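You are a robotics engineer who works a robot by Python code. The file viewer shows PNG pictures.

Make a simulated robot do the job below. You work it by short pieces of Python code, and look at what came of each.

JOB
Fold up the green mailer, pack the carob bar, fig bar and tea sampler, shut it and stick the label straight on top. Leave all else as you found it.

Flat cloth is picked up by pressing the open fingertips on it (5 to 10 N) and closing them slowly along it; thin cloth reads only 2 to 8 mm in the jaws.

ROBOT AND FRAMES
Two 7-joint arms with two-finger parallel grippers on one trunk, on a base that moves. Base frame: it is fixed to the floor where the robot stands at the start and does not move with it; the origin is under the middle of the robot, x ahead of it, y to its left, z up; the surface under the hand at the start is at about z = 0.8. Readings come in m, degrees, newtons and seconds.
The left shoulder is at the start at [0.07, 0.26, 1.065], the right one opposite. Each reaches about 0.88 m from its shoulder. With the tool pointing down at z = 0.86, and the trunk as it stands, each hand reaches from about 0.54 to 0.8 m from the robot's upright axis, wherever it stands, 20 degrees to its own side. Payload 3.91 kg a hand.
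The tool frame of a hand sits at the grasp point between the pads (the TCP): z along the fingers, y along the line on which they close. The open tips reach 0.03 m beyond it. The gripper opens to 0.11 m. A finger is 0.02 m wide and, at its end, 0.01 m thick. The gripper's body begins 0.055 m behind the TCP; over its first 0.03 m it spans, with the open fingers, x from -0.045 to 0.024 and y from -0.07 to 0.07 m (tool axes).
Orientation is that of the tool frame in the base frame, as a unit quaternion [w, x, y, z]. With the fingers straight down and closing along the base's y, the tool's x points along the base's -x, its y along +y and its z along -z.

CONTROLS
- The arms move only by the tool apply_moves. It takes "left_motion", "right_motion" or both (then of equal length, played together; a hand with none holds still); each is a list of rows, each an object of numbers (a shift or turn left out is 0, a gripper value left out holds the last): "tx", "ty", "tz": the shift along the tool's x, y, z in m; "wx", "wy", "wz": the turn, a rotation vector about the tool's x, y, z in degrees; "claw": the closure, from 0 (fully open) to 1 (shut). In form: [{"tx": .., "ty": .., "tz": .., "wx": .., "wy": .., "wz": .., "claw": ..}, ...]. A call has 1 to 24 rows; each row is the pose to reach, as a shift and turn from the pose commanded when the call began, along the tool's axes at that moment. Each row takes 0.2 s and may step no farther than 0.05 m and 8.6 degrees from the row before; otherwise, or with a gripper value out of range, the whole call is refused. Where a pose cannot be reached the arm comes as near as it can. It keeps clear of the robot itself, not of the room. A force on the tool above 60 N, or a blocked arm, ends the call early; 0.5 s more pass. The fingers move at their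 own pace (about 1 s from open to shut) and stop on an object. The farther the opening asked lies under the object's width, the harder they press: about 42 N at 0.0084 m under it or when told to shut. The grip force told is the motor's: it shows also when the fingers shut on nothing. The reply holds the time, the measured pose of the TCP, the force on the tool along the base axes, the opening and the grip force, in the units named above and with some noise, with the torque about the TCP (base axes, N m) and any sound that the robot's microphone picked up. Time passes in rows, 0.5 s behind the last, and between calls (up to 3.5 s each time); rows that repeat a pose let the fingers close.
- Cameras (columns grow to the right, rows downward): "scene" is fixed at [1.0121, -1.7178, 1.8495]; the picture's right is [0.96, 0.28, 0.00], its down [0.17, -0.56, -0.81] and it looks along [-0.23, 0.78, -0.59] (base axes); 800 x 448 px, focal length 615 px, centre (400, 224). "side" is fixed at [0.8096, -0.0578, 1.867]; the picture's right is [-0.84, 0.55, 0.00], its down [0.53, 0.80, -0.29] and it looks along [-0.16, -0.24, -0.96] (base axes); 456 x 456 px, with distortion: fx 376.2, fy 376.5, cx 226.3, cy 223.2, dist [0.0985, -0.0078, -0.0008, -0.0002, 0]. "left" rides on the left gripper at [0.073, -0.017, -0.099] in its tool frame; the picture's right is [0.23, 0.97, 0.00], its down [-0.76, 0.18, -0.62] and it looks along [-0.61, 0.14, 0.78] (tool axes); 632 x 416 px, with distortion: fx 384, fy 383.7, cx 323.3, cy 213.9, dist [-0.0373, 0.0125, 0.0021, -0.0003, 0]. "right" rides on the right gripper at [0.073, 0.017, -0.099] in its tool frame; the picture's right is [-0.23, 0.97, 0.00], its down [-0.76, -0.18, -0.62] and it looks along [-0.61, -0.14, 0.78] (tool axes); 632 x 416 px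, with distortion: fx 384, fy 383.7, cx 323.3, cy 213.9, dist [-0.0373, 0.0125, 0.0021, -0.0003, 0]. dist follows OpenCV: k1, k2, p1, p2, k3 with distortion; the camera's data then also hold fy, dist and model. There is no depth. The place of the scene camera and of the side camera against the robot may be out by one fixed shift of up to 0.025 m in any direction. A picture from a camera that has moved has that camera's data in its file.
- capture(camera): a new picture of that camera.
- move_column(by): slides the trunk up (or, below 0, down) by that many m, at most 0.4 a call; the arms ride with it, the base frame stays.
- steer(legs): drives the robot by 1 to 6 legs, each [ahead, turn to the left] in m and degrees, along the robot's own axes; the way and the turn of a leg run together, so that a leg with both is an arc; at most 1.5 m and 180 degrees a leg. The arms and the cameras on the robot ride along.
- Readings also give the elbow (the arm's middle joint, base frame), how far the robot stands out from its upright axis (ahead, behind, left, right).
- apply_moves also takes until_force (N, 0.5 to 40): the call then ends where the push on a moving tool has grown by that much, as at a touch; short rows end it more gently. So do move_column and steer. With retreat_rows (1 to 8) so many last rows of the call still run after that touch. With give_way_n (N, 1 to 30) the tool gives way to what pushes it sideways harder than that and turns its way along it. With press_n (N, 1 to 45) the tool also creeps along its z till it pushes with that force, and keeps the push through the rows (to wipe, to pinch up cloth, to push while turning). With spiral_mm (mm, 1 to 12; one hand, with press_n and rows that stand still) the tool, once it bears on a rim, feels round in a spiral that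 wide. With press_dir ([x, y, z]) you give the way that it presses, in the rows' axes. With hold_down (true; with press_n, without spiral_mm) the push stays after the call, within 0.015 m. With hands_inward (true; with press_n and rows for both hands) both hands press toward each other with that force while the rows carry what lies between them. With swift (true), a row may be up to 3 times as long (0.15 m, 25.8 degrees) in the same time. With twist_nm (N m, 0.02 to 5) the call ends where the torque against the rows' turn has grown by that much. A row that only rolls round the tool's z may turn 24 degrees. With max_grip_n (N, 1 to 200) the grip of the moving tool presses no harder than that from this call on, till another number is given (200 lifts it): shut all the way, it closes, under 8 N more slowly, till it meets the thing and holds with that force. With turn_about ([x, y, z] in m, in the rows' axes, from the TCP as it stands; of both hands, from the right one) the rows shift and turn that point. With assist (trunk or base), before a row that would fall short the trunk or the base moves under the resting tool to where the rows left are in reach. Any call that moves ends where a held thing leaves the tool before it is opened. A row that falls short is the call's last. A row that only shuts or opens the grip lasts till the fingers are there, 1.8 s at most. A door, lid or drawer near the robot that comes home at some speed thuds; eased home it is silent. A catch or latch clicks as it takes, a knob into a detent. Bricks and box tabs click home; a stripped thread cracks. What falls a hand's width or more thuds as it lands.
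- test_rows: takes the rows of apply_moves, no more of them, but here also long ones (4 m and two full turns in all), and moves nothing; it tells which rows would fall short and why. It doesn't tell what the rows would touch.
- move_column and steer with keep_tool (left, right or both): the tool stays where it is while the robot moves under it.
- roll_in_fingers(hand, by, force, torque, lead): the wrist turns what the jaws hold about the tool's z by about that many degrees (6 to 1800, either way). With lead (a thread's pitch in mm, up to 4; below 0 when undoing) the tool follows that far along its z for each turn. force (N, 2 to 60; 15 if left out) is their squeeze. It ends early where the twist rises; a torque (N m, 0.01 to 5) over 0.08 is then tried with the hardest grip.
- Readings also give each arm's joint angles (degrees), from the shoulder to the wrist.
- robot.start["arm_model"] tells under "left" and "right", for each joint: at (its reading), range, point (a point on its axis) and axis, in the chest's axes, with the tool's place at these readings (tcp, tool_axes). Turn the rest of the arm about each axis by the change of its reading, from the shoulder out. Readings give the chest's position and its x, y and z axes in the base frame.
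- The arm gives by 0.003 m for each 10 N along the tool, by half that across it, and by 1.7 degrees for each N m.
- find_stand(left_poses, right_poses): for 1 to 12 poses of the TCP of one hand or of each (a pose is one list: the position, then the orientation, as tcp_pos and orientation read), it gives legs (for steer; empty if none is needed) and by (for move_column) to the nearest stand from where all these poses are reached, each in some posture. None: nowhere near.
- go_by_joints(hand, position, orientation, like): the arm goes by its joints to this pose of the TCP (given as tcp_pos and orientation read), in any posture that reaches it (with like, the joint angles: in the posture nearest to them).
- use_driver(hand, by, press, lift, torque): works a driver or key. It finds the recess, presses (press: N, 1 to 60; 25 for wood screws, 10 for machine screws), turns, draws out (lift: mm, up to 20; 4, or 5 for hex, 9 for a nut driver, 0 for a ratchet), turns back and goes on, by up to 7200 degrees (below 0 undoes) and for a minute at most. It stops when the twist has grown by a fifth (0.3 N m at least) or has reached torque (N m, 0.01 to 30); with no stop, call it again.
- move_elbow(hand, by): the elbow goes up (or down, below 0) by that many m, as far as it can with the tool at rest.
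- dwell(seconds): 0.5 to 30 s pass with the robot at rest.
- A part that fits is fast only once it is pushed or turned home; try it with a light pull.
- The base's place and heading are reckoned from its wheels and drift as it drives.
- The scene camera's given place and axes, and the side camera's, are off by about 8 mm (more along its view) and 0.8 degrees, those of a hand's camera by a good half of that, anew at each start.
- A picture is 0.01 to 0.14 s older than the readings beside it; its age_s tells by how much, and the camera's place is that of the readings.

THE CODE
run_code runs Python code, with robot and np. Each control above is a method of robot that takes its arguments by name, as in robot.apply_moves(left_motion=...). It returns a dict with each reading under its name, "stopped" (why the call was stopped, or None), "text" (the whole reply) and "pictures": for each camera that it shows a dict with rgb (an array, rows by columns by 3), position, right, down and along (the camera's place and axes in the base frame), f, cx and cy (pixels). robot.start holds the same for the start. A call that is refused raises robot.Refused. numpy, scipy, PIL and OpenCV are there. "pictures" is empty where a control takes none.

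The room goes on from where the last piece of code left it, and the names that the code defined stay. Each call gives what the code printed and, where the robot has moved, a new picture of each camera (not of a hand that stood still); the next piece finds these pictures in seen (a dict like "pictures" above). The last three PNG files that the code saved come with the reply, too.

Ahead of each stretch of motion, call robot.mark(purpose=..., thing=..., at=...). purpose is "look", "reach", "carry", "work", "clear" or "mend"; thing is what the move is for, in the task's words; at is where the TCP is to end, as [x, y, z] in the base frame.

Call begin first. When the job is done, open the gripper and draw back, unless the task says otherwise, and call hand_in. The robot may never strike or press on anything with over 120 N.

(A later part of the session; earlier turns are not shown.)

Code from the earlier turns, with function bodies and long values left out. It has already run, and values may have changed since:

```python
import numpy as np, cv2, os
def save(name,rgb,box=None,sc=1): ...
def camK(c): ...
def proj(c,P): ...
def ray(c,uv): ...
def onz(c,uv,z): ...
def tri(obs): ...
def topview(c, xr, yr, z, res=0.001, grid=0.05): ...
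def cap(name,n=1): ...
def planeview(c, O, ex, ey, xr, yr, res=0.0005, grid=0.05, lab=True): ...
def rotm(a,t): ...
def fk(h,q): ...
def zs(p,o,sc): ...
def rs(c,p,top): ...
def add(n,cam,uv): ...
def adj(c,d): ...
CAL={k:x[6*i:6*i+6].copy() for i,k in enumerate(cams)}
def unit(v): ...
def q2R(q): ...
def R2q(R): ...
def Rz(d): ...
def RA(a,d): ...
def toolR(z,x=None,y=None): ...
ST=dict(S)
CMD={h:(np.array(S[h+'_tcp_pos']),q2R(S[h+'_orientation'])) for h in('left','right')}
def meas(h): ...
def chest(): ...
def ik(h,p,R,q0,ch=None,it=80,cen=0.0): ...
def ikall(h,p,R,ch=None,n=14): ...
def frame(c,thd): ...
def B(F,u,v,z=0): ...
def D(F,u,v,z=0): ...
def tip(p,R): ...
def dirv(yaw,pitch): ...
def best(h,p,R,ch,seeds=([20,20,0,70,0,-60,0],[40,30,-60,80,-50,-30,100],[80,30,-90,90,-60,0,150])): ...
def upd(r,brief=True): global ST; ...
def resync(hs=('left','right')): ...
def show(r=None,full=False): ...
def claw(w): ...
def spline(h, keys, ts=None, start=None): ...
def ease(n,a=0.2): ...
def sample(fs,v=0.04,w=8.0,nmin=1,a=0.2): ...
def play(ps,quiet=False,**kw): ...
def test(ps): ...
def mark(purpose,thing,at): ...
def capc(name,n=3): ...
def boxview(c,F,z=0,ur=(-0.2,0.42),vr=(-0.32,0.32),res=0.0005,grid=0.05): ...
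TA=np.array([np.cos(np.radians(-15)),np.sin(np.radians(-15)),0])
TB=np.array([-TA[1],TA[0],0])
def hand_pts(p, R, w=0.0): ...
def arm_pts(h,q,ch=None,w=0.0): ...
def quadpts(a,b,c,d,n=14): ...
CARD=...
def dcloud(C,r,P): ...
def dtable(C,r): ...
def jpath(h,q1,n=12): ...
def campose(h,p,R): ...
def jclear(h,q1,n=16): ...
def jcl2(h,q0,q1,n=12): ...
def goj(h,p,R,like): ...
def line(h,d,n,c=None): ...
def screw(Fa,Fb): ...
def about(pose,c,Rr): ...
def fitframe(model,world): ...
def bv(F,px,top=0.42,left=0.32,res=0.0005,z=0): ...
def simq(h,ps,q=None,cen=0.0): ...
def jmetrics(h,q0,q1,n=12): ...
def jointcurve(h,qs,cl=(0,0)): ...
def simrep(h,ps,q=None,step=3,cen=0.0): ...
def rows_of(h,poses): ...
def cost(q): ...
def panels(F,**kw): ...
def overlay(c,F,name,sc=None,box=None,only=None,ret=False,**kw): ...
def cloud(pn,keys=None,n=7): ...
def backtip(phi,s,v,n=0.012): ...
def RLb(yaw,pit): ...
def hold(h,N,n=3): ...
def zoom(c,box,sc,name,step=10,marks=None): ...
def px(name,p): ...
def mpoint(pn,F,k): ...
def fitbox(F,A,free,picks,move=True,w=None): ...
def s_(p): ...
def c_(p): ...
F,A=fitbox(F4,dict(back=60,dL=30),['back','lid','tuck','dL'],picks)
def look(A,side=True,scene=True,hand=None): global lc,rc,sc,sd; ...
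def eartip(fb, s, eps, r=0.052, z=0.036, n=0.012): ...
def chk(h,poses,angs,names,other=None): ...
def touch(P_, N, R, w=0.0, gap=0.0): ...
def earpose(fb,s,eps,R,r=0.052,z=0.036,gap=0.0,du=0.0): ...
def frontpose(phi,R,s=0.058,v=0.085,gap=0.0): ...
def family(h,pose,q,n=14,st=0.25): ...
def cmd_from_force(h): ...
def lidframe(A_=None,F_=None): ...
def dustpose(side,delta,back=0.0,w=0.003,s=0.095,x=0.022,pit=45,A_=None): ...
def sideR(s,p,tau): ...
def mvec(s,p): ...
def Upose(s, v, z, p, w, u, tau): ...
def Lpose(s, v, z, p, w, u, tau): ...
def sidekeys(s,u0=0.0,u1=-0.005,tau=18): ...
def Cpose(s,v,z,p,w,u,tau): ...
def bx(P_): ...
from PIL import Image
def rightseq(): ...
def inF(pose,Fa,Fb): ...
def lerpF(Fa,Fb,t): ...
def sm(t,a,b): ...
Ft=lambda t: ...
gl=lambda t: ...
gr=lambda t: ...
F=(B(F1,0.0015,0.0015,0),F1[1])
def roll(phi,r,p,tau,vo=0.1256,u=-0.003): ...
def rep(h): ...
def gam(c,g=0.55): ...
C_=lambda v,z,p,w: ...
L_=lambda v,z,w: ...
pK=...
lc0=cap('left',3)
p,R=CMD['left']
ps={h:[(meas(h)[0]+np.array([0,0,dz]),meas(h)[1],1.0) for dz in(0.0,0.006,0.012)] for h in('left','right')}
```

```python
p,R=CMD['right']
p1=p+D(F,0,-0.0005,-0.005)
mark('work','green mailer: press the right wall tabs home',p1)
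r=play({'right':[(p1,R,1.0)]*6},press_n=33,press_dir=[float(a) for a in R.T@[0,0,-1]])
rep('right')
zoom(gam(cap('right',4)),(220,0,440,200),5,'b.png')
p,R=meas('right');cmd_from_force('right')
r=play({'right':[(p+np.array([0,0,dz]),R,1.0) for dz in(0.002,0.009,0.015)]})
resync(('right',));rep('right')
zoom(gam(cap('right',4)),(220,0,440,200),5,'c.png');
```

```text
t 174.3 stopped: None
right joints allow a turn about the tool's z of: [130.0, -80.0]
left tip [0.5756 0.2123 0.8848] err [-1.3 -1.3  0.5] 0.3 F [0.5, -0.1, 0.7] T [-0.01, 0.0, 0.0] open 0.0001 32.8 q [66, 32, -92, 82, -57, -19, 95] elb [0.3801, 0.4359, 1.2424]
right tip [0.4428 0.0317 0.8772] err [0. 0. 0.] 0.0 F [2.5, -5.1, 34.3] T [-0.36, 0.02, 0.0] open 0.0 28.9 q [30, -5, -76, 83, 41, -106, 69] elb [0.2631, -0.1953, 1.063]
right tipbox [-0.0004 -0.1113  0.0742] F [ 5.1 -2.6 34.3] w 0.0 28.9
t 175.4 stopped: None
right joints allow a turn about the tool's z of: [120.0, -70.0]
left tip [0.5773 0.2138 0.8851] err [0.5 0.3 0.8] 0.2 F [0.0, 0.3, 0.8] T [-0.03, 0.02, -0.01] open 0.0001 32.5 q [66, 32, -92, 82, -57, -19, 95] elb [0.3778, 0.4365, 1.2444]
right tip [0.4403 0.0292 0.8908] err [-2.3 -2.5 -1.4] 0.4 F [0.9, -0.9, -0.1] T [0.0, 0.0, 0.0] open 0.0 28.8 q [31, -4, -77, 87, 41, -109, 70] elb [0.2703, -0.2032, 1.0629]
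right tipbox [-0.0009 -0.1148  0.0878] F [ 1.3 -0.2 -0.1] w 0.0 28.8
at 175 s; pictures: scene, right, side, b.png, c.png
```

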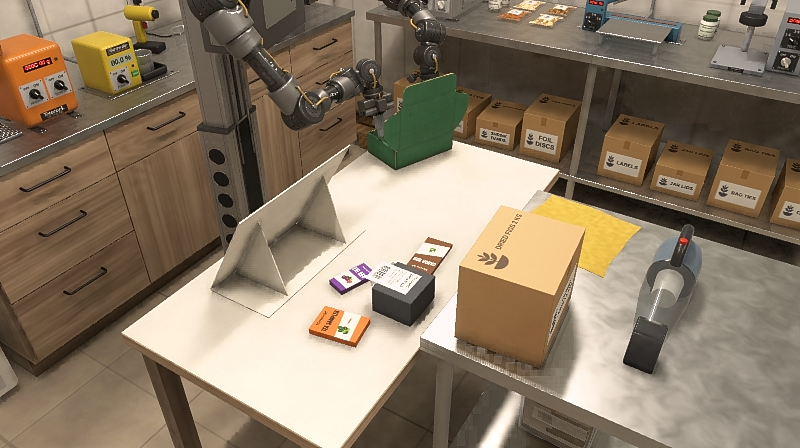

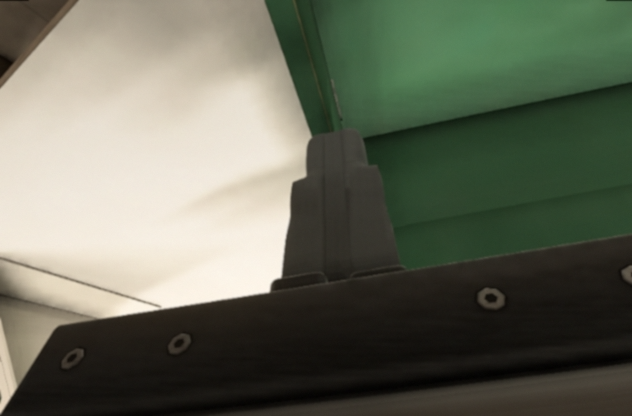

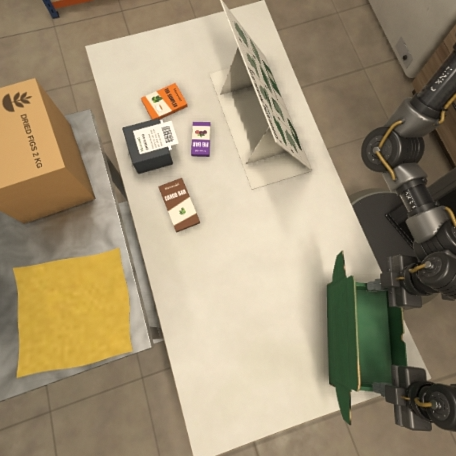

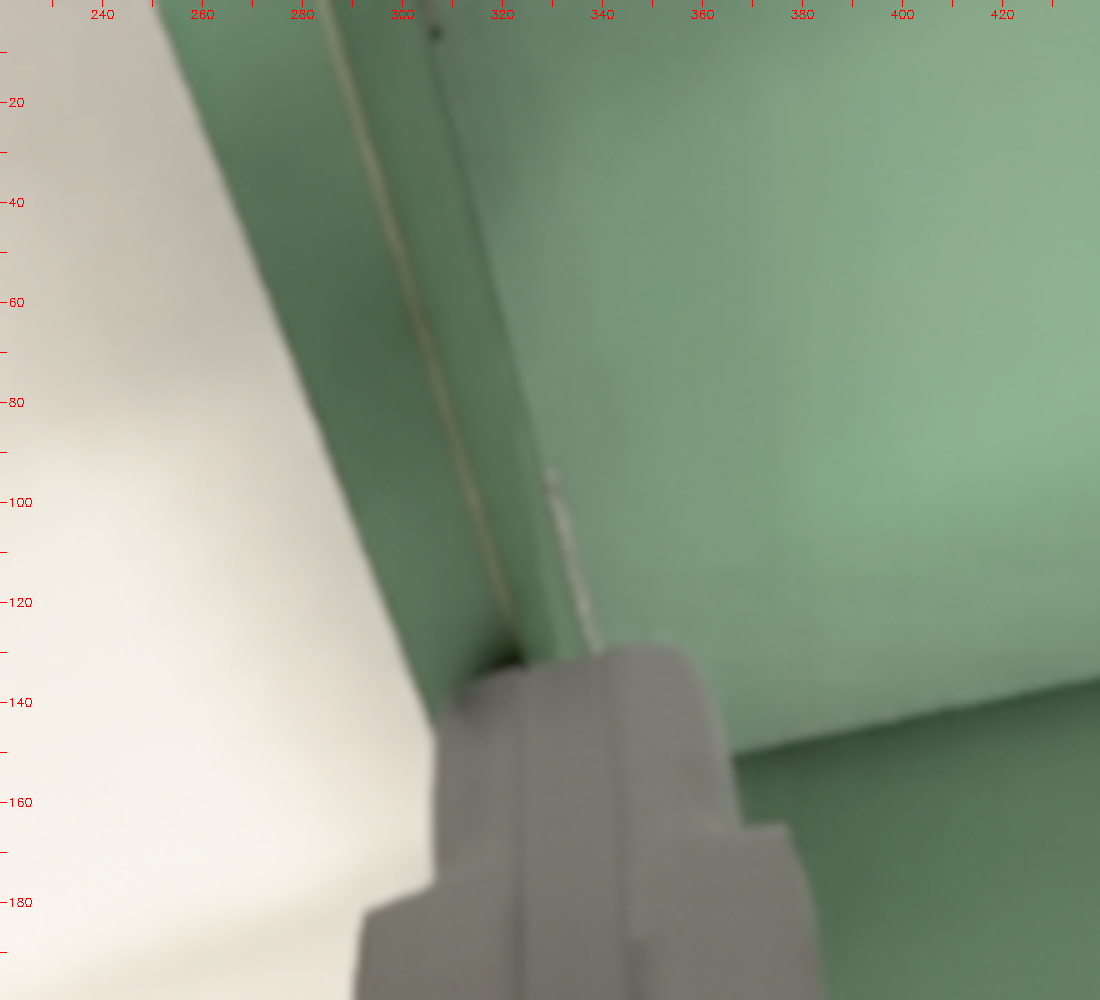

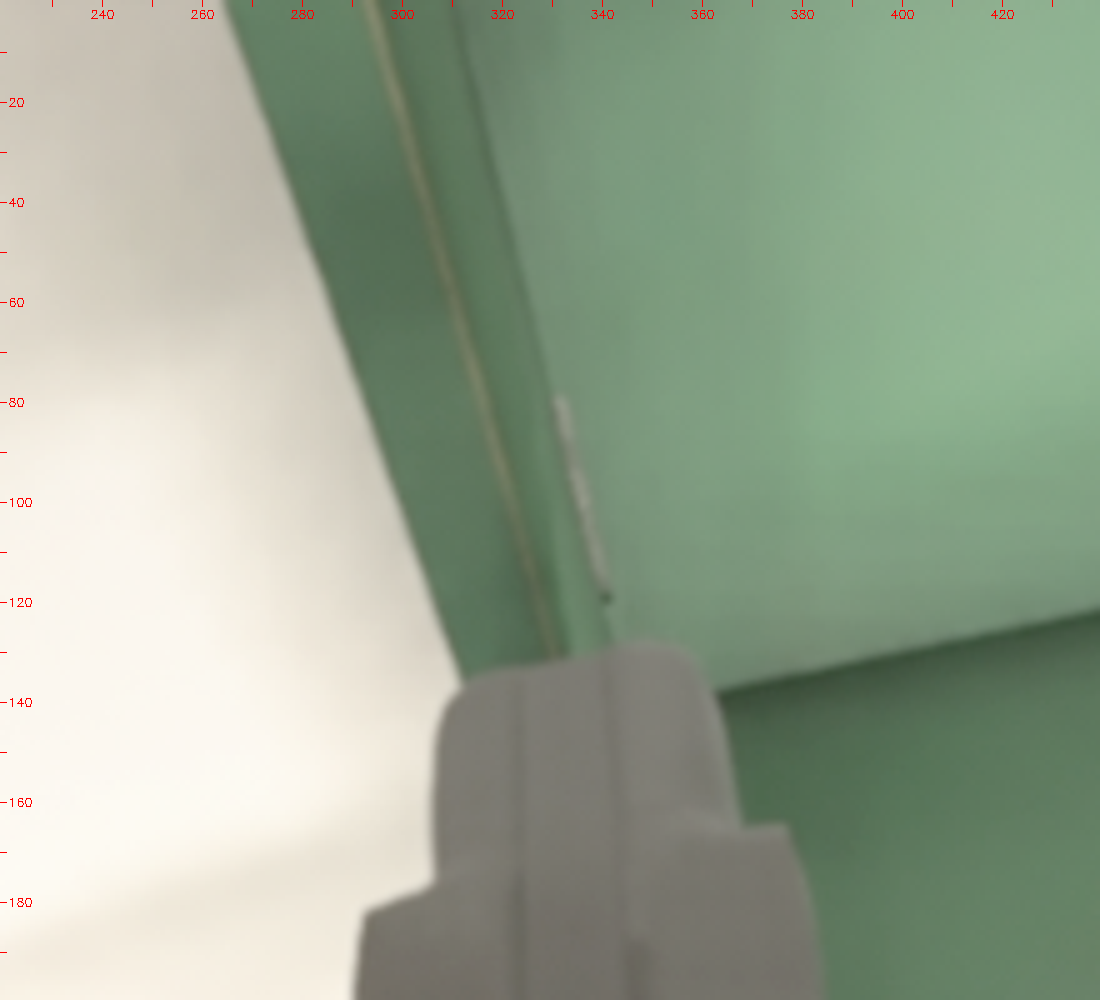

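```python
A.update(sR=90,r1R=90,r2R=90,eBR=90,eFR=90,eFL=90)
sd=capc('side',4);sc=capc('scene',4)
print([np.round(p+chest()[0],3) for p in fk('right',np.array(ST['right_joint angles']))[2]], meas('right')[0])
def lines(c,box,scl,name,segs,col=(255,0,255)):
    a=zoom(c,box,scl,name)
    for P0,P1 in segs:
        L=np.array(P0)+np.linspace(0,1,10)[:,None]*(np.array(P1)-np.array(P0));uv=(proj(c,L)-np.array(box[:2])+0.5)*scl
        for j in range(9): cv2.line(a,tuple(int(round(v)) for v in uv[j]),tuple(int(round(v)) for v in uv[j+1]),col,1,cv2.LINE_AA)
    Image.fromarray(a).save(name)
segs=[((x,y,0.3),(x,y,1.1)) for x in(0.0,0.08) for y in(-0.07,0.07)]
lines(gam(sc),(150,0,340,260),4,'b.png',segs);lines(gam(sd),(340,120,456,320),5,'a.png',segs)
```

```text
[array([ 0.072, -0.188,  1.381]), array([ 0.072, -0.26 ,  1.381]), array([ 0.13 , -0.252,  1.284]), array([ 0.273, -0.203,  1.064]), array([0.332, 0.023, 1.067]), array([0.386, 0.069, 1.1  ]), array([0.4  , 0.059, 1.048])] [0.4327 0.0346 0.9193]
at 175 s; pictures: b.png, a.png
```

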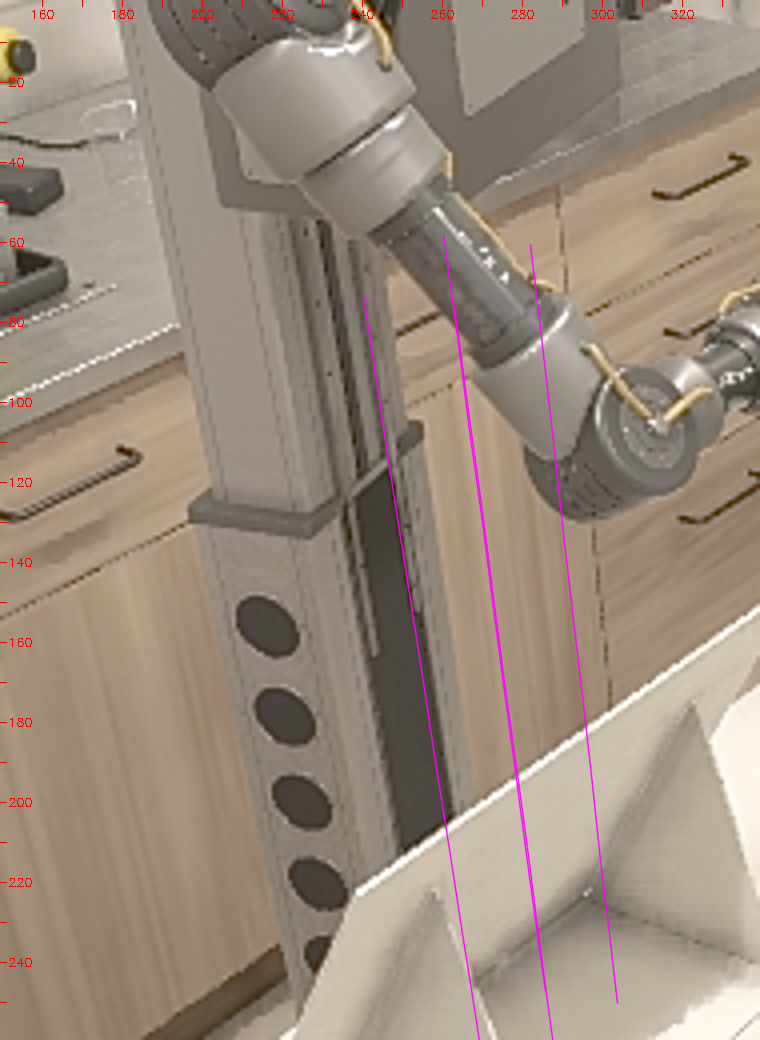

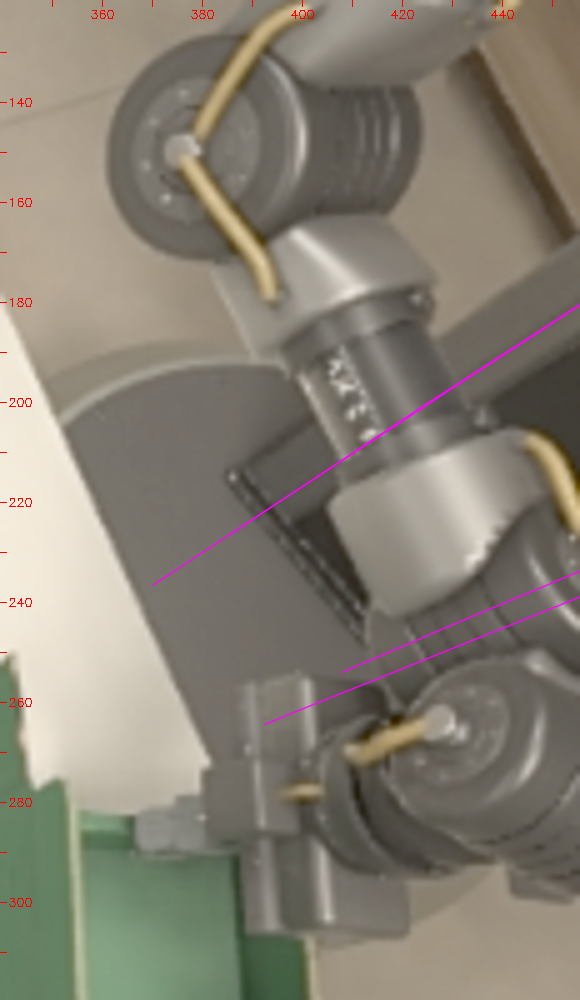

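```python
sd=capc('side',8);sc=capc('scene',8)
im=np.hstack([topview(sd,(0.46,0.82),(-0.86,-0.33),0.816,res=0.0007),topview(sc,(0.46,0.82),(-0.86,-0.33),0.816,res=0.0007)])
Image.fromarray(im).save('a.png')
zoom(sc,(355,250,445,330),12,'b.png');zoom(sd,(115,110,190,180),14,'c.png');
```

```text
at 175 s; pictures: a.png, b.png, c.png
```

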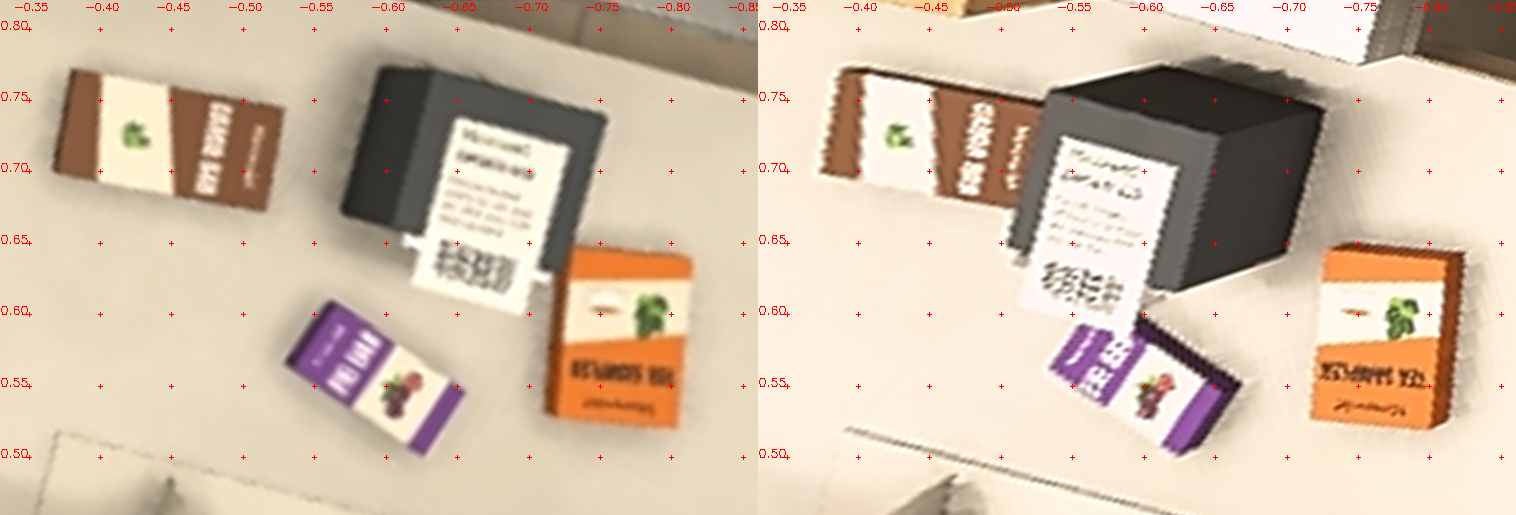

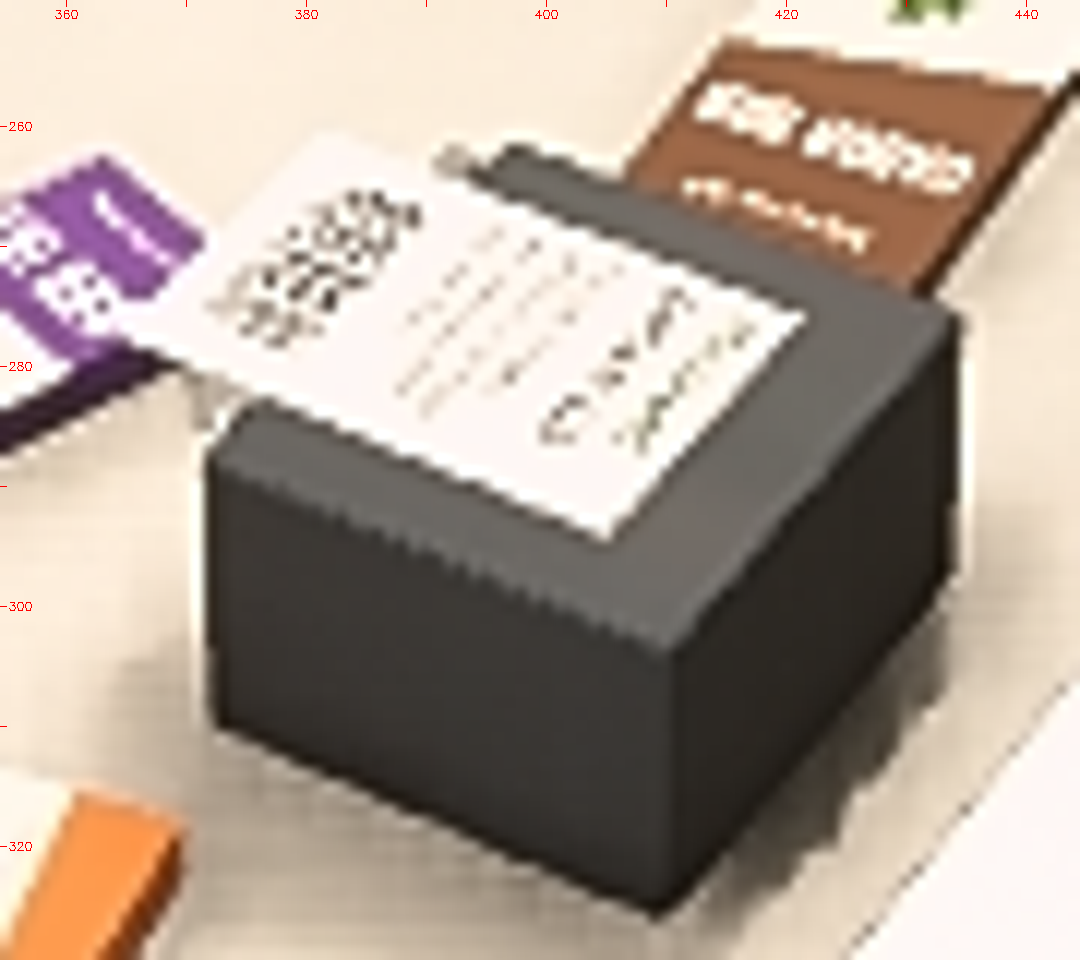

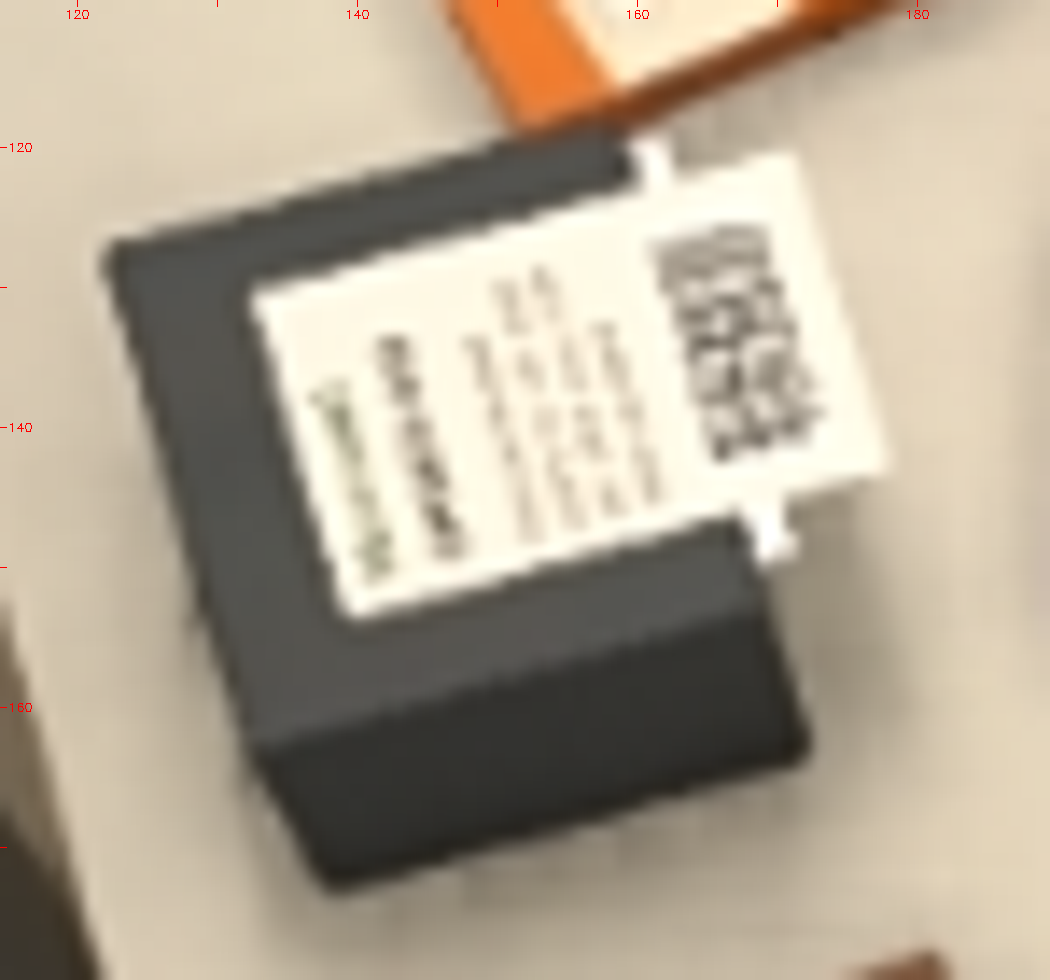

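```python
import time
def boxcloud(corners,z0,z1,st=0.008):
    L=[];c=np.array(corners)
    for i in range(4):
        a_,b_=c[i],c[(i+1)%4]
        for t in np.linspace(0,1,int(np.linalg.norm(b_-a_)/st)+2):
            for z in np.arange(z1,z0-1e-9,-st): L.append([*(a_+t*(b_-a_)),z])
    for t in np.linspace(0,1,14):
        for s_ in np.linspace(0,1,14): L.append([*((c[0]*(1-t)+c[1]*t)*(1-s_)+(c[3]*(1-t)+c[2]*t)*s_),z1])
    return np.array(L)
DISP=boxcloud([(0.668,-0.572),(0.7715,-0.602),(0.742,-0.715),(0.636,-0.687)],0.801,0.879)
LAB=boxcloud([(0.6325,-0.585),(0.743,-0.615),(0.722,-0.6895),(0.611,-0.657)],0.879,0.879)
OBS=np.vstack([DISP,LAB])
GOODS={'carob':(np.array([0.7215,-0.4505]),-9.3,0.075,0.150,0.013),'fig':(np.array([0.554,-0.5955]),-34,0.055,0.110,0.015),'tea':(np.array([0.5835,-0.766]),85,0.085,0.119,0.016)}
def graspR(cl,lean,flip=0):
    y=dirv(cl+180*flip,0);x0=np.cross(y,[0,0,-1.]);l=np.radians(lean)
    return toolR(np.array([0,0,-1.])*np.cos(l)-x0*np.sin(l),y=y)      # lean>0: the wrist goes to the camera's side
def chs(x,y,hd,z=1.425): return (np.array([x,y,z]),Rz(hd))
def fam2(h,pose,q,ch,n=8,st=0.3):
    out=[];q,e,m,pts=ik(h,pose[0],pose[1],q,ch,60,0.2)
    if e>1e-3: return out
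    out.append((0,q,m,pts[3]))
    for sg in(1,-1):
        qq=q.copy();prev=None
        for i in range(n):
            pp,RR,pts,axs=fk(h,qq);J=np.r_[np.cross(axs,pp-pts).T,axs.T];nv=np.linalg.svd(J)[2][-1]
            if prev is None: nv=nv*sg*np.sign(nv[0])
            elif nv@prev<0: nv=-nv
            prev=nv;q2,e,m,pts=ik(h,pose[0],pose[1],qq+np.degrees(st*nv),ch,10)
            if e>1e-3 or m<1: break
            qq=q2;out.append((sg*(i+1),qq.copy(),m,pts[3]))
    return sorted(out,key=lambda a:a[0])
CARDs=CARD[::max(1,len(CARD)//1200)];print(len(CARD),len(CARDs))
t0=time.time()
for st_ in [(0.12,0,0),(0.18,0,0),(0.22,0,0),(0.2,-0.03,-15),(0.2,-0.055,-30)]:
    ch=chs(*st_);print('stand',st_)
    for nm,(c,cl,w,l,hh) in GOODS.items():
        opts={'carob':[(0,0),(0,-20),(0,20),(1,0),(1,20),(1,-20)],'fig':[(0,0),(0,-20),(0,20),(1,0),(1,-20),(1,20)],'tea':[(0,0),(0,15),(0,30)]}[nm]
        s_=''
        for fl,ln in opts:
            R=graspR(cl,ln,fl);ps_=tip(np.r_[c,0.806],R)
            yaw=np.degrees(np.arctan2(R[1,1],R[0,1]));q0=[50,35,-80,60,-45,-10,np.clip(90+(yaw-90+180)%360-180+30,-160,160)]
            f=[(dcloud(*arm_pts('right',o[1],ch,w=w+0.02),CARDs),o) for o in fam2('right',ps_,q0,ch) if o[2]>7]
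            if f:
                d,o=max(f,key=lambda a:a[0]);s_+=' (%d,%d) %.3f'%(fl,ln,d)
            else: s_+=' (%d,%d) --'%(fl,ln)
        print('  ',nm,s_)
print(time.time()-t0)
```

```text
528 528
stand (0.12, 0, 0)
   carob  (0,0) -- (0,-20) -- (0,20) -- (1,0) -- (1,20) -- (1,-20) --
   fig  (0,0) 0.076 (0,-20) 0.040 (0,20) 0.088 (1,0) 0.076 (1,-20) 0.089 (1,20) 0.048
   tea  (0,0) -- (0,15) -- (0,30) --
stand (0.18, 0, 0)
   carob  (0,0) 0.153 (0,-20) 0.128 (0,20) 0.066 (1,0) 0.150 (1,20) 0.130 (1,-20) 0.129
   fig  (0,0) 0.083 (0,-20) 0.045 (0,20) 0.088 (1,0) 0.083 (1,-20) 0.089 (1,20) 0.045
   tea  (0,0) -- (0,15) -- (0,30) --
stand (0.22, 0, 0)
   carob  (0,0) 0.180 (0,-20) 0.159 (0,20) 0.047 (1,0) 0.180 (1,20) 0.163 (1,-20) 0.170
   fig  (0,0) 0.084 (0,-20) 0.050 (0,20) 0.088 (1,0) 0.084 (1,-20) 0.089 (1,20) 0.049
   tea  (0,0) -- (0,15) 0.059 (0,30) 0.022
stand (0.2, -0.03, -15)
   carob  (0,0) 0.076 (0,-20) -- (0,20) 0.074 (1,0) -- (1,20) -- (1,-20) --
   fig  (0,0) 0.082 (0,-20) 0.042 (0,20) 0.088 (1,0) 0.083 (1,-20) 0.089 (1,20) 0.042
   tea  (0,0) -- (0,15) -- (0,30) 0.009
stand (0.2, -0.055, -30)
   carob  (0,0) -- (0,-20) -- (0,20) -- (1,0) -- (1,20) -- (1,-20) --
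   fig  (0,0) 0.070 (0,-20) 0.036 (0,20) -- (1,0) 0.070 (1,-20) -- (1,20) 0.044
   tea  (0,0) -- (0,15) -- (0,30) --
7.568204879760742
at 175 s; pictures: none, as the robot has not moved
```

```python
def bestfam(h,ps_,q0,ch,w=0.05,mm=7):
    f=[(dcloud(*arm_pts(h,o[1],ch,w=w),CARDs),o) for o in fam2(h,ps_,q0,ch) if o[2]>mm]
    return max(f,key=lambda a:a[0]) if f else None
t0=time.time()
for st_ in [(0.22,0,0),(0.25,0,0),(0.25,0,10),(0.25,-0.03,-15),(0.22,-0.08,0),(0.22,-0.08,-15),(0.2,-0.15,0),(0.2,-0.15,-15),(0.2,-0.15,-30)]:
  for z in(1.42,1.36,1.30):
    ch=chs(*st_,z);s_=''
    for nm,fl,ln in(('carob',0,0),('fig',0,0),('tea',0,0),('tea',0,10)):
        c,cl,w,l,hh=GOODS[nm];R=graspR(cl,ln,fl);ps_=tip(np.r_[c,0.806],R)
        yaw=np.degrees(np.arctan2(R[1,1],R[0,1]));q0=[60,35,-80,50,-45,-10,np.clip(90+(yaw-90+180)%360-180+30,-160,160)]
        b=bestfam('right',ps_,q0,ch)
        s_+=' %s %s'%(nm,'--' if b is None else '%.3f J4 %.0f'%(b[0],b[1][1][3]))
    print(st_,'a %.2f b %.2f'%(np.r_[st_[:2],0]@TA,np.r_[st_[:2],0]@TB),z,s_)
print(time.time()-t0)
```

```text
(0.22, 0, 0) a 0.21 b 0.06 1.42  carob 0.020 J4 48 fig 0.084 J4 75 tea -- tea 0.062 J4 16
(0.22, 0, 0) a 0.21 b 0.06 1.36  carob -0.040 J4 77 fig 0.084 J4 86 tea 0.101 J4 32 tea 0.082 J4 46
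(0.22, 0, 0) a 0.21 b 0.06 1.3  carob -- fig 0.083 J4 94 tea 0.095 J4 45 tea 0.081 J4 57
(0.25, 0, 0) a 0.24 b 0.06 1.42  carob 0.000 J4 57 fig 0.084 J4 79 tea -- tea 0.082 J4 30
(0.25, 0, 0) a 0.24 b 0.06 1.36  carob -0.030 J4 74 fig 0.084 J4 90 tea 0.104 J4 40 tea 0.082 J4 52
(0.25, 0, 0) a 0.24 b 0.06 1.3  carob -- fig 0.084 J4 98 tea 0.104 J4 53 tea 0.082 J4 61
(0.25, 0, 10) a 0.24 b 0.06 1.42  carob 0.184 J4 77 fig 0.084 J4 82 tea 0.097 J4 16 tea 0.082 J4 32
(0.25, 0, 10) a 0.24 b 0.06 1.36  carob 0.184 J4 88 fig 0.084 J4 92 tea 0.104 J4 43 tea 0.082 J4 52
(0.25, 0, 10) a 0.24 b 0.06 1.3  carob 0.171 J4 97 fig 0.085 J4 102 tea 0.104 J4 56 tea 0.082 J4 64
(0.25, -0.03, -15) a 0.25 b 0.04 1.42  carob 0.035 J4 39 fig 0.084 J4 74 tea -- tea 0.079 J4 30
(0.25, -0.03, -15) a 0.25 b 0.04 1.36  carob -0.036 J4 71 fig 0.085 J4 86 tea 0.100 J4 35 tea 0.082 J4 50
(0.25, -0.03, -15) a 0.25 b 0.04 1.3  carob -0.043 J4 77 fig 0.085 J4 95 tea 0.094 J4 48 tea 0.080 J4 62
(0.22, -0.08, 0) a 0.23 b -0.02 1.42  carob -0.025 J4 58 fig 0.086 J4 87 tea 0.104 J4 48 tea 0.082 J4 54
(0.22, -0.08, 0) a 0.23 b -0.02 1.36  carob -0.045 J4 72 fig 0.085 J4 98 tea 0.104 J4 62 tea 0.082 J4 70
(0.22, -0.08, 0) a 0.23 b -0.02 1.3  carob -- fig 0.086 J4 106 tea 0.104 J4 71 tea 0.082 J4 79
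(0.22, -0.08, -15) a 0.23 b -0.02 1.42  carob 0.047 J4 32 fig 0.085 J4 76 tea 0.099 J4 24 tea 0.082 J4 43
(0.22, -0.08, -15) a 0.23 b -0.02 1.36  carob -0.032 J4 66 fig 0.086 J4 88 tea 0.104 J4 47 tea 0.082 J4 57
(0.22, -0.08, -15) a 0.23 b -0.02 1.3  carob -0.038 J4 66 fig 0.086 J4 96 tea 0.103 J4 57 tea 0.082 J4 69
(0.2, -0.15, 0) a 0.23 b -0.09 1.42  carob -0.025 J4 57 fig 0.087 J4 92 tea 0.104 J4 61 tea 0.082 J4 70
(0.2, -0.15, 0) a 0.23 b -0.09 1.36  carob -0.044 J4 69 fig 0.088 J4 102 tea 0.104 J4 73 tea 0.082 J4 81
(0.2, -0.15, 0) a 0.23 b -0.09 1.3  carob -- fig 0.089 J4 111 tea 0.104 J4 82 tea 0.082 J4 90
(0.2, -0.15, -15) a 0.23 b -0.09 1.42  carob 0.055 J4 26 fig 0.088 J4 81 tea 0.104 J4 45 tea 0.082 J4 56
(0.2, -0.15, -15) a 0.23 b -0.09 1.36  carob -0.034 J4 63 fig 0.089 J4 92 tea 0.104 J4 56 tea 0.082 J4 69
(0.2, -0.15, -15) a 0.23 b -0.09 1.3  carob -0.043 J4 60 fig 0.089 J4 100 tea 0.104 J4 70 tea 0.082 J4 80
(0.2, -0.15, -30) a 0.23 b -0.09 1.42  carob -- fig 0.083 J4 63 tea -- tea 0.072 J4 30
(0.2, -0.15, -30) a 0.23 b -0.09 1.36  carob -- fig 0.084 J4 75 tea 0.067 J4 20 tea 0.077 J4 50
(0.2, -0.15, -30) a 0.23 b -0.09 1.3  carob 0.025 J4 12 fig 0.082 J4 85 tea 0.085 J4 45 tea 0.077 J4 63
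12.862744808197021
at 175 s; pictures: none, as the robot has not moved
```

```python
T_=lambda a,b,z: a*TA+b*TB+np.array([0,0,z])
segs=[(T_(0.333+da,-0.87+db,0.2),T_(0.333+da,-0.87+db,0.76)) for da,db in((0.03,0.03),(0.08,0.03),(0.08,0.08))]+[(T_(0.333,-0.87,0.801),T_(0.6,-0.87,0.801)),(T_(0.333,-0.87,0.801),T_(0.333,-0.6,0.801))]
lines(gam(sc,0.7),(105,310,240,448),7,'b.png',segs)
Image.fromarray(robot.start['pictures']['side']['rgb']).resize((912,912),Image.LANCZOS).save('a.png')
```

```text
at 175 s; pictures: b.png, a.png
```

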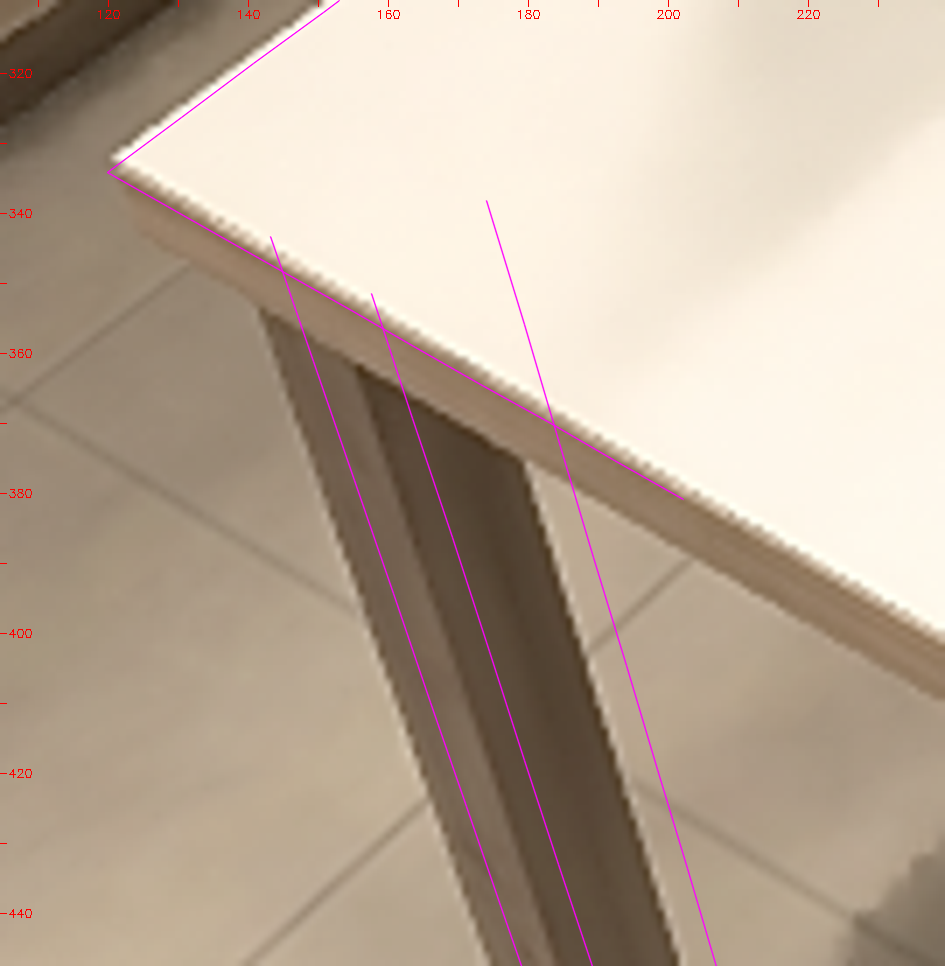

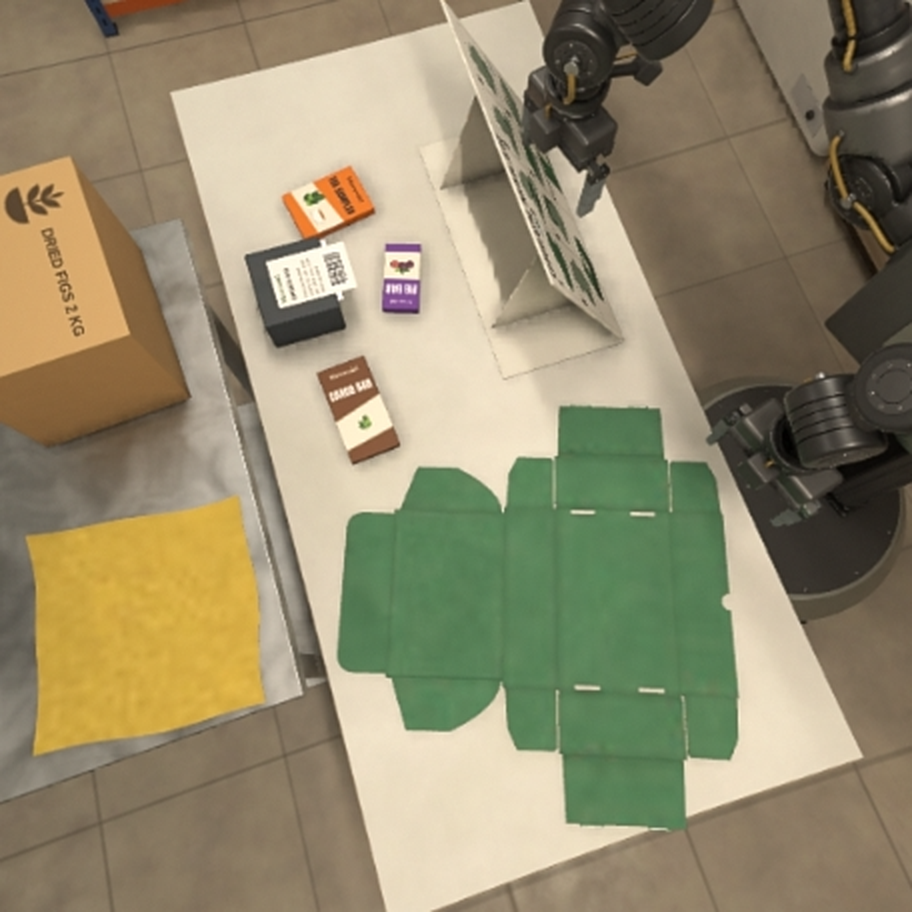

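```python
c0=adj(dict(robot.start['pictures']['side']),CAL['side'])
segs=[]
for r_,z in((0.284,0.08),(0.25,0.25)):
    an=np.radians(np.arange(0,361,15));P_=[(r_*np.cos(a),r_*np.sin(a),z) for a in an];segs+=list(zip(P_,P_[1:]))
lines(gam(c0,0.7),(330,170,456,330),6,'a.png',segs)
Fcur=F;Acur=dict(A)
def arc(L,turn,x=0.0023,y=0.0003,hd=0.3):
    ch_=2*L/np.radians(turn)*np.sin(np.radians(turn)/2) if turn else L;m=np.radians(hd+turn/2)
    return x+ch_*np.cos(m),y+ch_*np.sin(m),hd+turn
S=arc(0.24,-18);print(S,np.r_[S[:2],0]@TA,np.r_[S[:2],0]@TB,'leg',np.hypot(0.353-np.r_[S[:2],0]@TA,0.325-np.r_[S[:2],0]@TB))
def simc(h,ps,q,ch,cen=0.1,step=1,w=0.03,show_=True):
    out=[]
    for i,x_ in enumerate(ps):
        q,e,m,pts=ik(h,x_[0],x_[1],q,ch,it=40,cen=cen);C,rr=arm_pts(h,q,ch,w=w);out.append((q,e,m,dcloud(C,rr,CARD),dtable(C,rr)))
        if show_ and (i%step==0 or i==len(ps)-1): print('  ',h,i,q.round(0),'%.4f'%e,pts[3].round(2),'card %.3f table %.3f'%out[-1][3:])
    return out
def lean(l): return {**A,'lid':l+90-A['back']}
def tuckpose(side,th,l,r=0.045,v=0.086,w=0.0,xs=1,yaw=0,off=0.0):
    o,es_,ev_,en=lidframe(lean(l));t=np.radians(th);et=es_*np.cos(t)+en*np.sin(t);nt=-es_*np.sin(t)+en*np.cos(t)   # along the tuck, inward normal
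    y=np.radians(yaw);z=-side*ev_*np.cos(y)+nt*np.sin(y)
    return tip(o+0.155*es_+r*et+side*v*ev_-off*nt,toolR(z,x=xs*et))+(claw(w),)
for fw,lt,zc in((0.50,0.06,1.36),(0.47,0.06,1.36),(0.50,0.06,1.26)):
    ch=chs(*S,zc);F=frame((ch[0]+ch[1]@np.array([fw,lt,0]))[:2],S[2]);print('box',F[0],fw,lt,zc)
    for h,sd_ in(('left',1),('right',-1)):
        ps_=[dustpose(sd_,d,s=0.1,x=0.032,pit=62,A_=lean(l)) for d,l in((0,-4),(30,-4),(60,-4),(95,-4),(95,15),(95,35),(95,55))]
        if h=='left': ps_+=[tuckpose(1,0,50,v=0.16,yaw=45),tuckpose(1,0,50),tuckpose(1,45,50),tuckpose(1,88,52)]
        simc(h,ps_,np.array([55,40,-70,70,-40,10,60.]),ch)
F=Fcur
```

```text
(np.float64(0.2385641313693054), np.float64(-0.03585349248268507), -17.7) 0.23971482240378914 0.02711312632502946 leg 0.3187006761380542
box [ 0.7331 -0.1307  0.803 ] 0.5 0.06 1.36
   left 0 [ 80.  34. -95.  72. -62.  20.  41.] 0.0000 [0.75 0.27 1.3 ] card 0.510 table 0.173
   left 1 [ 74.  42. -88.  93. -57.  -4.  78.] 0.0000 [0.73 0.32 1.28] card 0.472 table 0.175
   left 2 [ 74.  39. -89. 105. -62. -26. 118.] 0.0000 [0.74 0.3  1.28] card 0.423 table 0.176
   left 3 [ 80.  24. -96. 105. -80. -36. 172.] 0.0093 [0.76 0.21 1.29] card 0.377 table 0.177
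   left 4 [ 69.  22. -98. 117. -84. -68. 172.] 0.0862 [0.74 0.19 1.23] card 0.317 table 0.161
   left 5 [  66.   24. -119.  118.  -48. -101.  169.] 0.0000 [0.73 0.22 1.2 ] card 0.339 table 0.110
   left 6 [  66.    5. -147.  104.  -22. -115.  172.] 0.0307 [0.71 0.11 1.18] card 0.316 table 0.033
   left 7 [  83.   45. -114.   88.  -48.   53.  156.] 0.0000 [0.73 0.34 1.31] card 0.461 table 0.190
   left 8 [ 29.  50. -59.  93. -29.  47. 162.] 0.0000 [0.6  0.41 1.14] card 0.404 table 0.144
   left 9 [ 29.  49. -64.  89. -26.  50. 114.] 0.0000 [0.6  0.4  1.13] card 0.403 table 0.098
   left 10 [ 34.  46. -74.  80. -19.  55.  69.] 0.0000 [0.62 0.38 1.13] card 0.411 table 0.047
   right 0 [ 79.  22. -93.  71. -61.  13.  51.] 0.0000 [ 0.53 -0.52  1.29] card 0.161 table 0.173
   right 1 [ 75.  27. -88.  91. -58. -11.  89.] 0.0000 [ 0.51 -0.55  1.27] card 0.138 table 0.175
   right 2 [ 76.  22. -91. 100. -66. -30. 130.] 0.0000 [ 0.53 -0.52  1.27] card 0.143 table 0.176
   right 3 [ 77.   6. -92.  92. -84. -37. 172.] 0.0336 [ 0.58 -0.43  1.28] card 0.160 table 0.178
   right 4 [  25.    1.  -36.  107.  -76. -102.  116.] 0.0000 [ 0.4  -0.35  1.03] card -0.023 table 0.161
   right 5 [  56.   12. -106.  108.  -41. -104.  151.] 0.0000 [ 0.5  -0.45  1.14] card 0.015 table 0.110
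   right 6 [  61.   -4. -140.   94.  -21. -115.  165.] 0.0070 [ 0.54 -0.36  1.16] card 0.039 table 0.023
box [ 0.7046 -0.1216  0.803 ] 0.47 0.06 1.36
   left 0 [ 78.  38. -93.  81. -62.  15.  45.] 0.0000 [0.74 0.29 1.29] card 0.497 table 0.173
   left 1 [ 73.  44. -88. 101. -57.  -7.  82.] 0.0000 [0.72 0.34 1.28] card 0.461 table 0.175
   left 2 [ 74.  41. -90. 112. -62. -28. 123.] 0.0000 [0.73 0.31 1.28] card 0.412 table 0.176
   left 3 [ 78.  25. -95. 111. -84. -38. 172.] 0.0398 [0.76 0.21 1.28] card 0.357 table 0.176
   left 4 [  81.   10. -124.  123.  -84.  -66.  172.] 0.2102 [0.75 0.12 1.28] card 0.317 table 0.138
   left 5 [  59.   27. -112.  121.  -52. -107.  167.] 0.0000 [0.71 0.24 1.17] card 0.338 table 0.110
   left 6 [  64.    5. -147.  106.  -22. -115.  172.] 0.0497 [0.7  0.11 1.17] card 0.317 table 0.027
   left 7 [  81.   50. -111.   95.  -48.   48.  157.] 0.0000 [0.72 0.37 1.31] card 0.454 table 0.190
   left 8 [ 28.  54. -64.  99. -21.  46. 164.] 0.0000 [0.6  0.43 1.15] card 0.397 table 0.144
   left 9 [ 28.  52. -68.  95. -20.  48. 115.] 0.0000 [0.59 0.42 1.14] card 0.397 table 0.098
   left 10 [ 32.  49. -76.  86. -15.  53.  70.] 0.0000 [0.61 0.4  1.13] card 0.403 table 0.047
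   right 0 [ 77.  25. -91.  81. -61.   9.  56.] 0.0000 [ 0.52 -0.54  1.28] card 0.152 table 0.173
   right 1 [ 74.  29. -89.  99. -59. -14.  93.] 0.0000 [ 0.5  -0.56  1.27] card 0.133 table 0.175
   right 2 [ 77.  22. -94. 106. -66. -32. 137.] 0.0000 [ 0.53 -0.52  1.28] card 0.120 table 0.176
   right 3 [ 79.   6. -96.  99. -84. -37. 172.] 0.0720 [ 0.58 -0.42  1.28] card 0.166 table 0.177
   right 4 [ 62.  -7. -95. 109. -84. -73. 172.] 0.2322 [ 0.56 -0.33  1.18] card 0.069 table 0.174
   right 5 [  51.   12. -103.  111.  -45. -109.  151.] 0.0000 [ 0.49 -0.44  1.12] card -0.016 table 0.110
   right 6 [  59.   -4. -142.   97.  -18. -115.  163.] 0.0330 [ 0.54 -0.35  1.15] card 0.027 table 0.018
box [ 0.7331 -0.1307  0.803 ] 0.5 0.06 1.26
   left 0 [ 92.  36. -98.  80. -66.  25.  49.] 0.0000 [0.75 0.28 1.27] card 0.510 table 0.173
   left 1 [ 90.  43. -93. 100. -61.   4.  89.] 0.0000 [0.74 0.33 1.26] card 0.472 table 0.175
   left 2 [ 93.  40. -97. 113. -65. -15. 131.] 0.0000 [0.75 0.3  1.27] card 0.423 table 0.176
   left 3 [ 94.  24. -97. 112. -84. -23. 172.] 0.0468 [0.76 0.2  1.28] card 0.371 table 0.176
   left 4 [ 102.   12. -123.  130.  -84.  -47.  172.] 0.2081 [0.75 0.13 1.32] card 0.343 table 0.153
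   left 5 [  73.   32. -116.  133.  -16. -103.  132.] 0.0000 [0.74 0.26 1.15] card 0.343 table 0.110
   left 6 [  69.   19. -132.  122.  -38. -115.  171.] 0.0609 [0.73 0.18 1.11] card 0.343 table 0.013
   left 7 [  89.   51. -101.   96.  -61.   53.  161.] 0.0000 [0.72 0.37 1.25] card 0.461 table 0.190
   left 8 [ 26.  53. -40. 108. -37.  39. 172.] 0.0063 [0.59 0.43 1.05] card 0.404 table 0.143
   left 9 [ 24.  53. -44. 106. -35.  41. 124.] 0.0000 [0.59 0.43 1.04] card 0.403 table 0.098
   left 10 [ 28.  51. -54.  98. -31.  45.  75.] 0.0000 [0.6  0.42 1.04] card 0.411 table 0.047
   right 0 [ 90.  24. -94.  79. -64.  19.  60.] 0.0000 [ 0.53 -0.53  1.26] card 0.139 table 0.173
   right 1 [ 90.  28. -93.  98. -61.  -2. 101.] 0.0000 [ 0.51 -0.55  1.26] card 0.131 table 0.175
   right 2 [ 94.  21. -98. 107. -67. -17. 144.] 0.0000 [ 0.54 -0.52  1.28] card 0.143 table 0.176
   right 3 [ 94.   6. -96. 100. -84. -22. 172.] 0.0762 [ 0.58 -0.43  1.28] card 0.151 table 0.176
   right 4 [  99.   -6. -117.  118.  -84.  -41.  172.] 0.2257 [ 0.6  -0.36  1.3 ] card 0.142 table 0.142
   right 5 [  76.  -23. -146.  124.  -84.  -75.  172.] 0.4251 [ 0.59 -0.25  1.15] card 0.101 table -0.008
   right 6 [  66.    4. -125.  113.  -27. -115.  155.] 0.0523 [ 0.55 -0.41  1.09] card 0.001 table 0.015
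at 175 s; pictures: a.png
```

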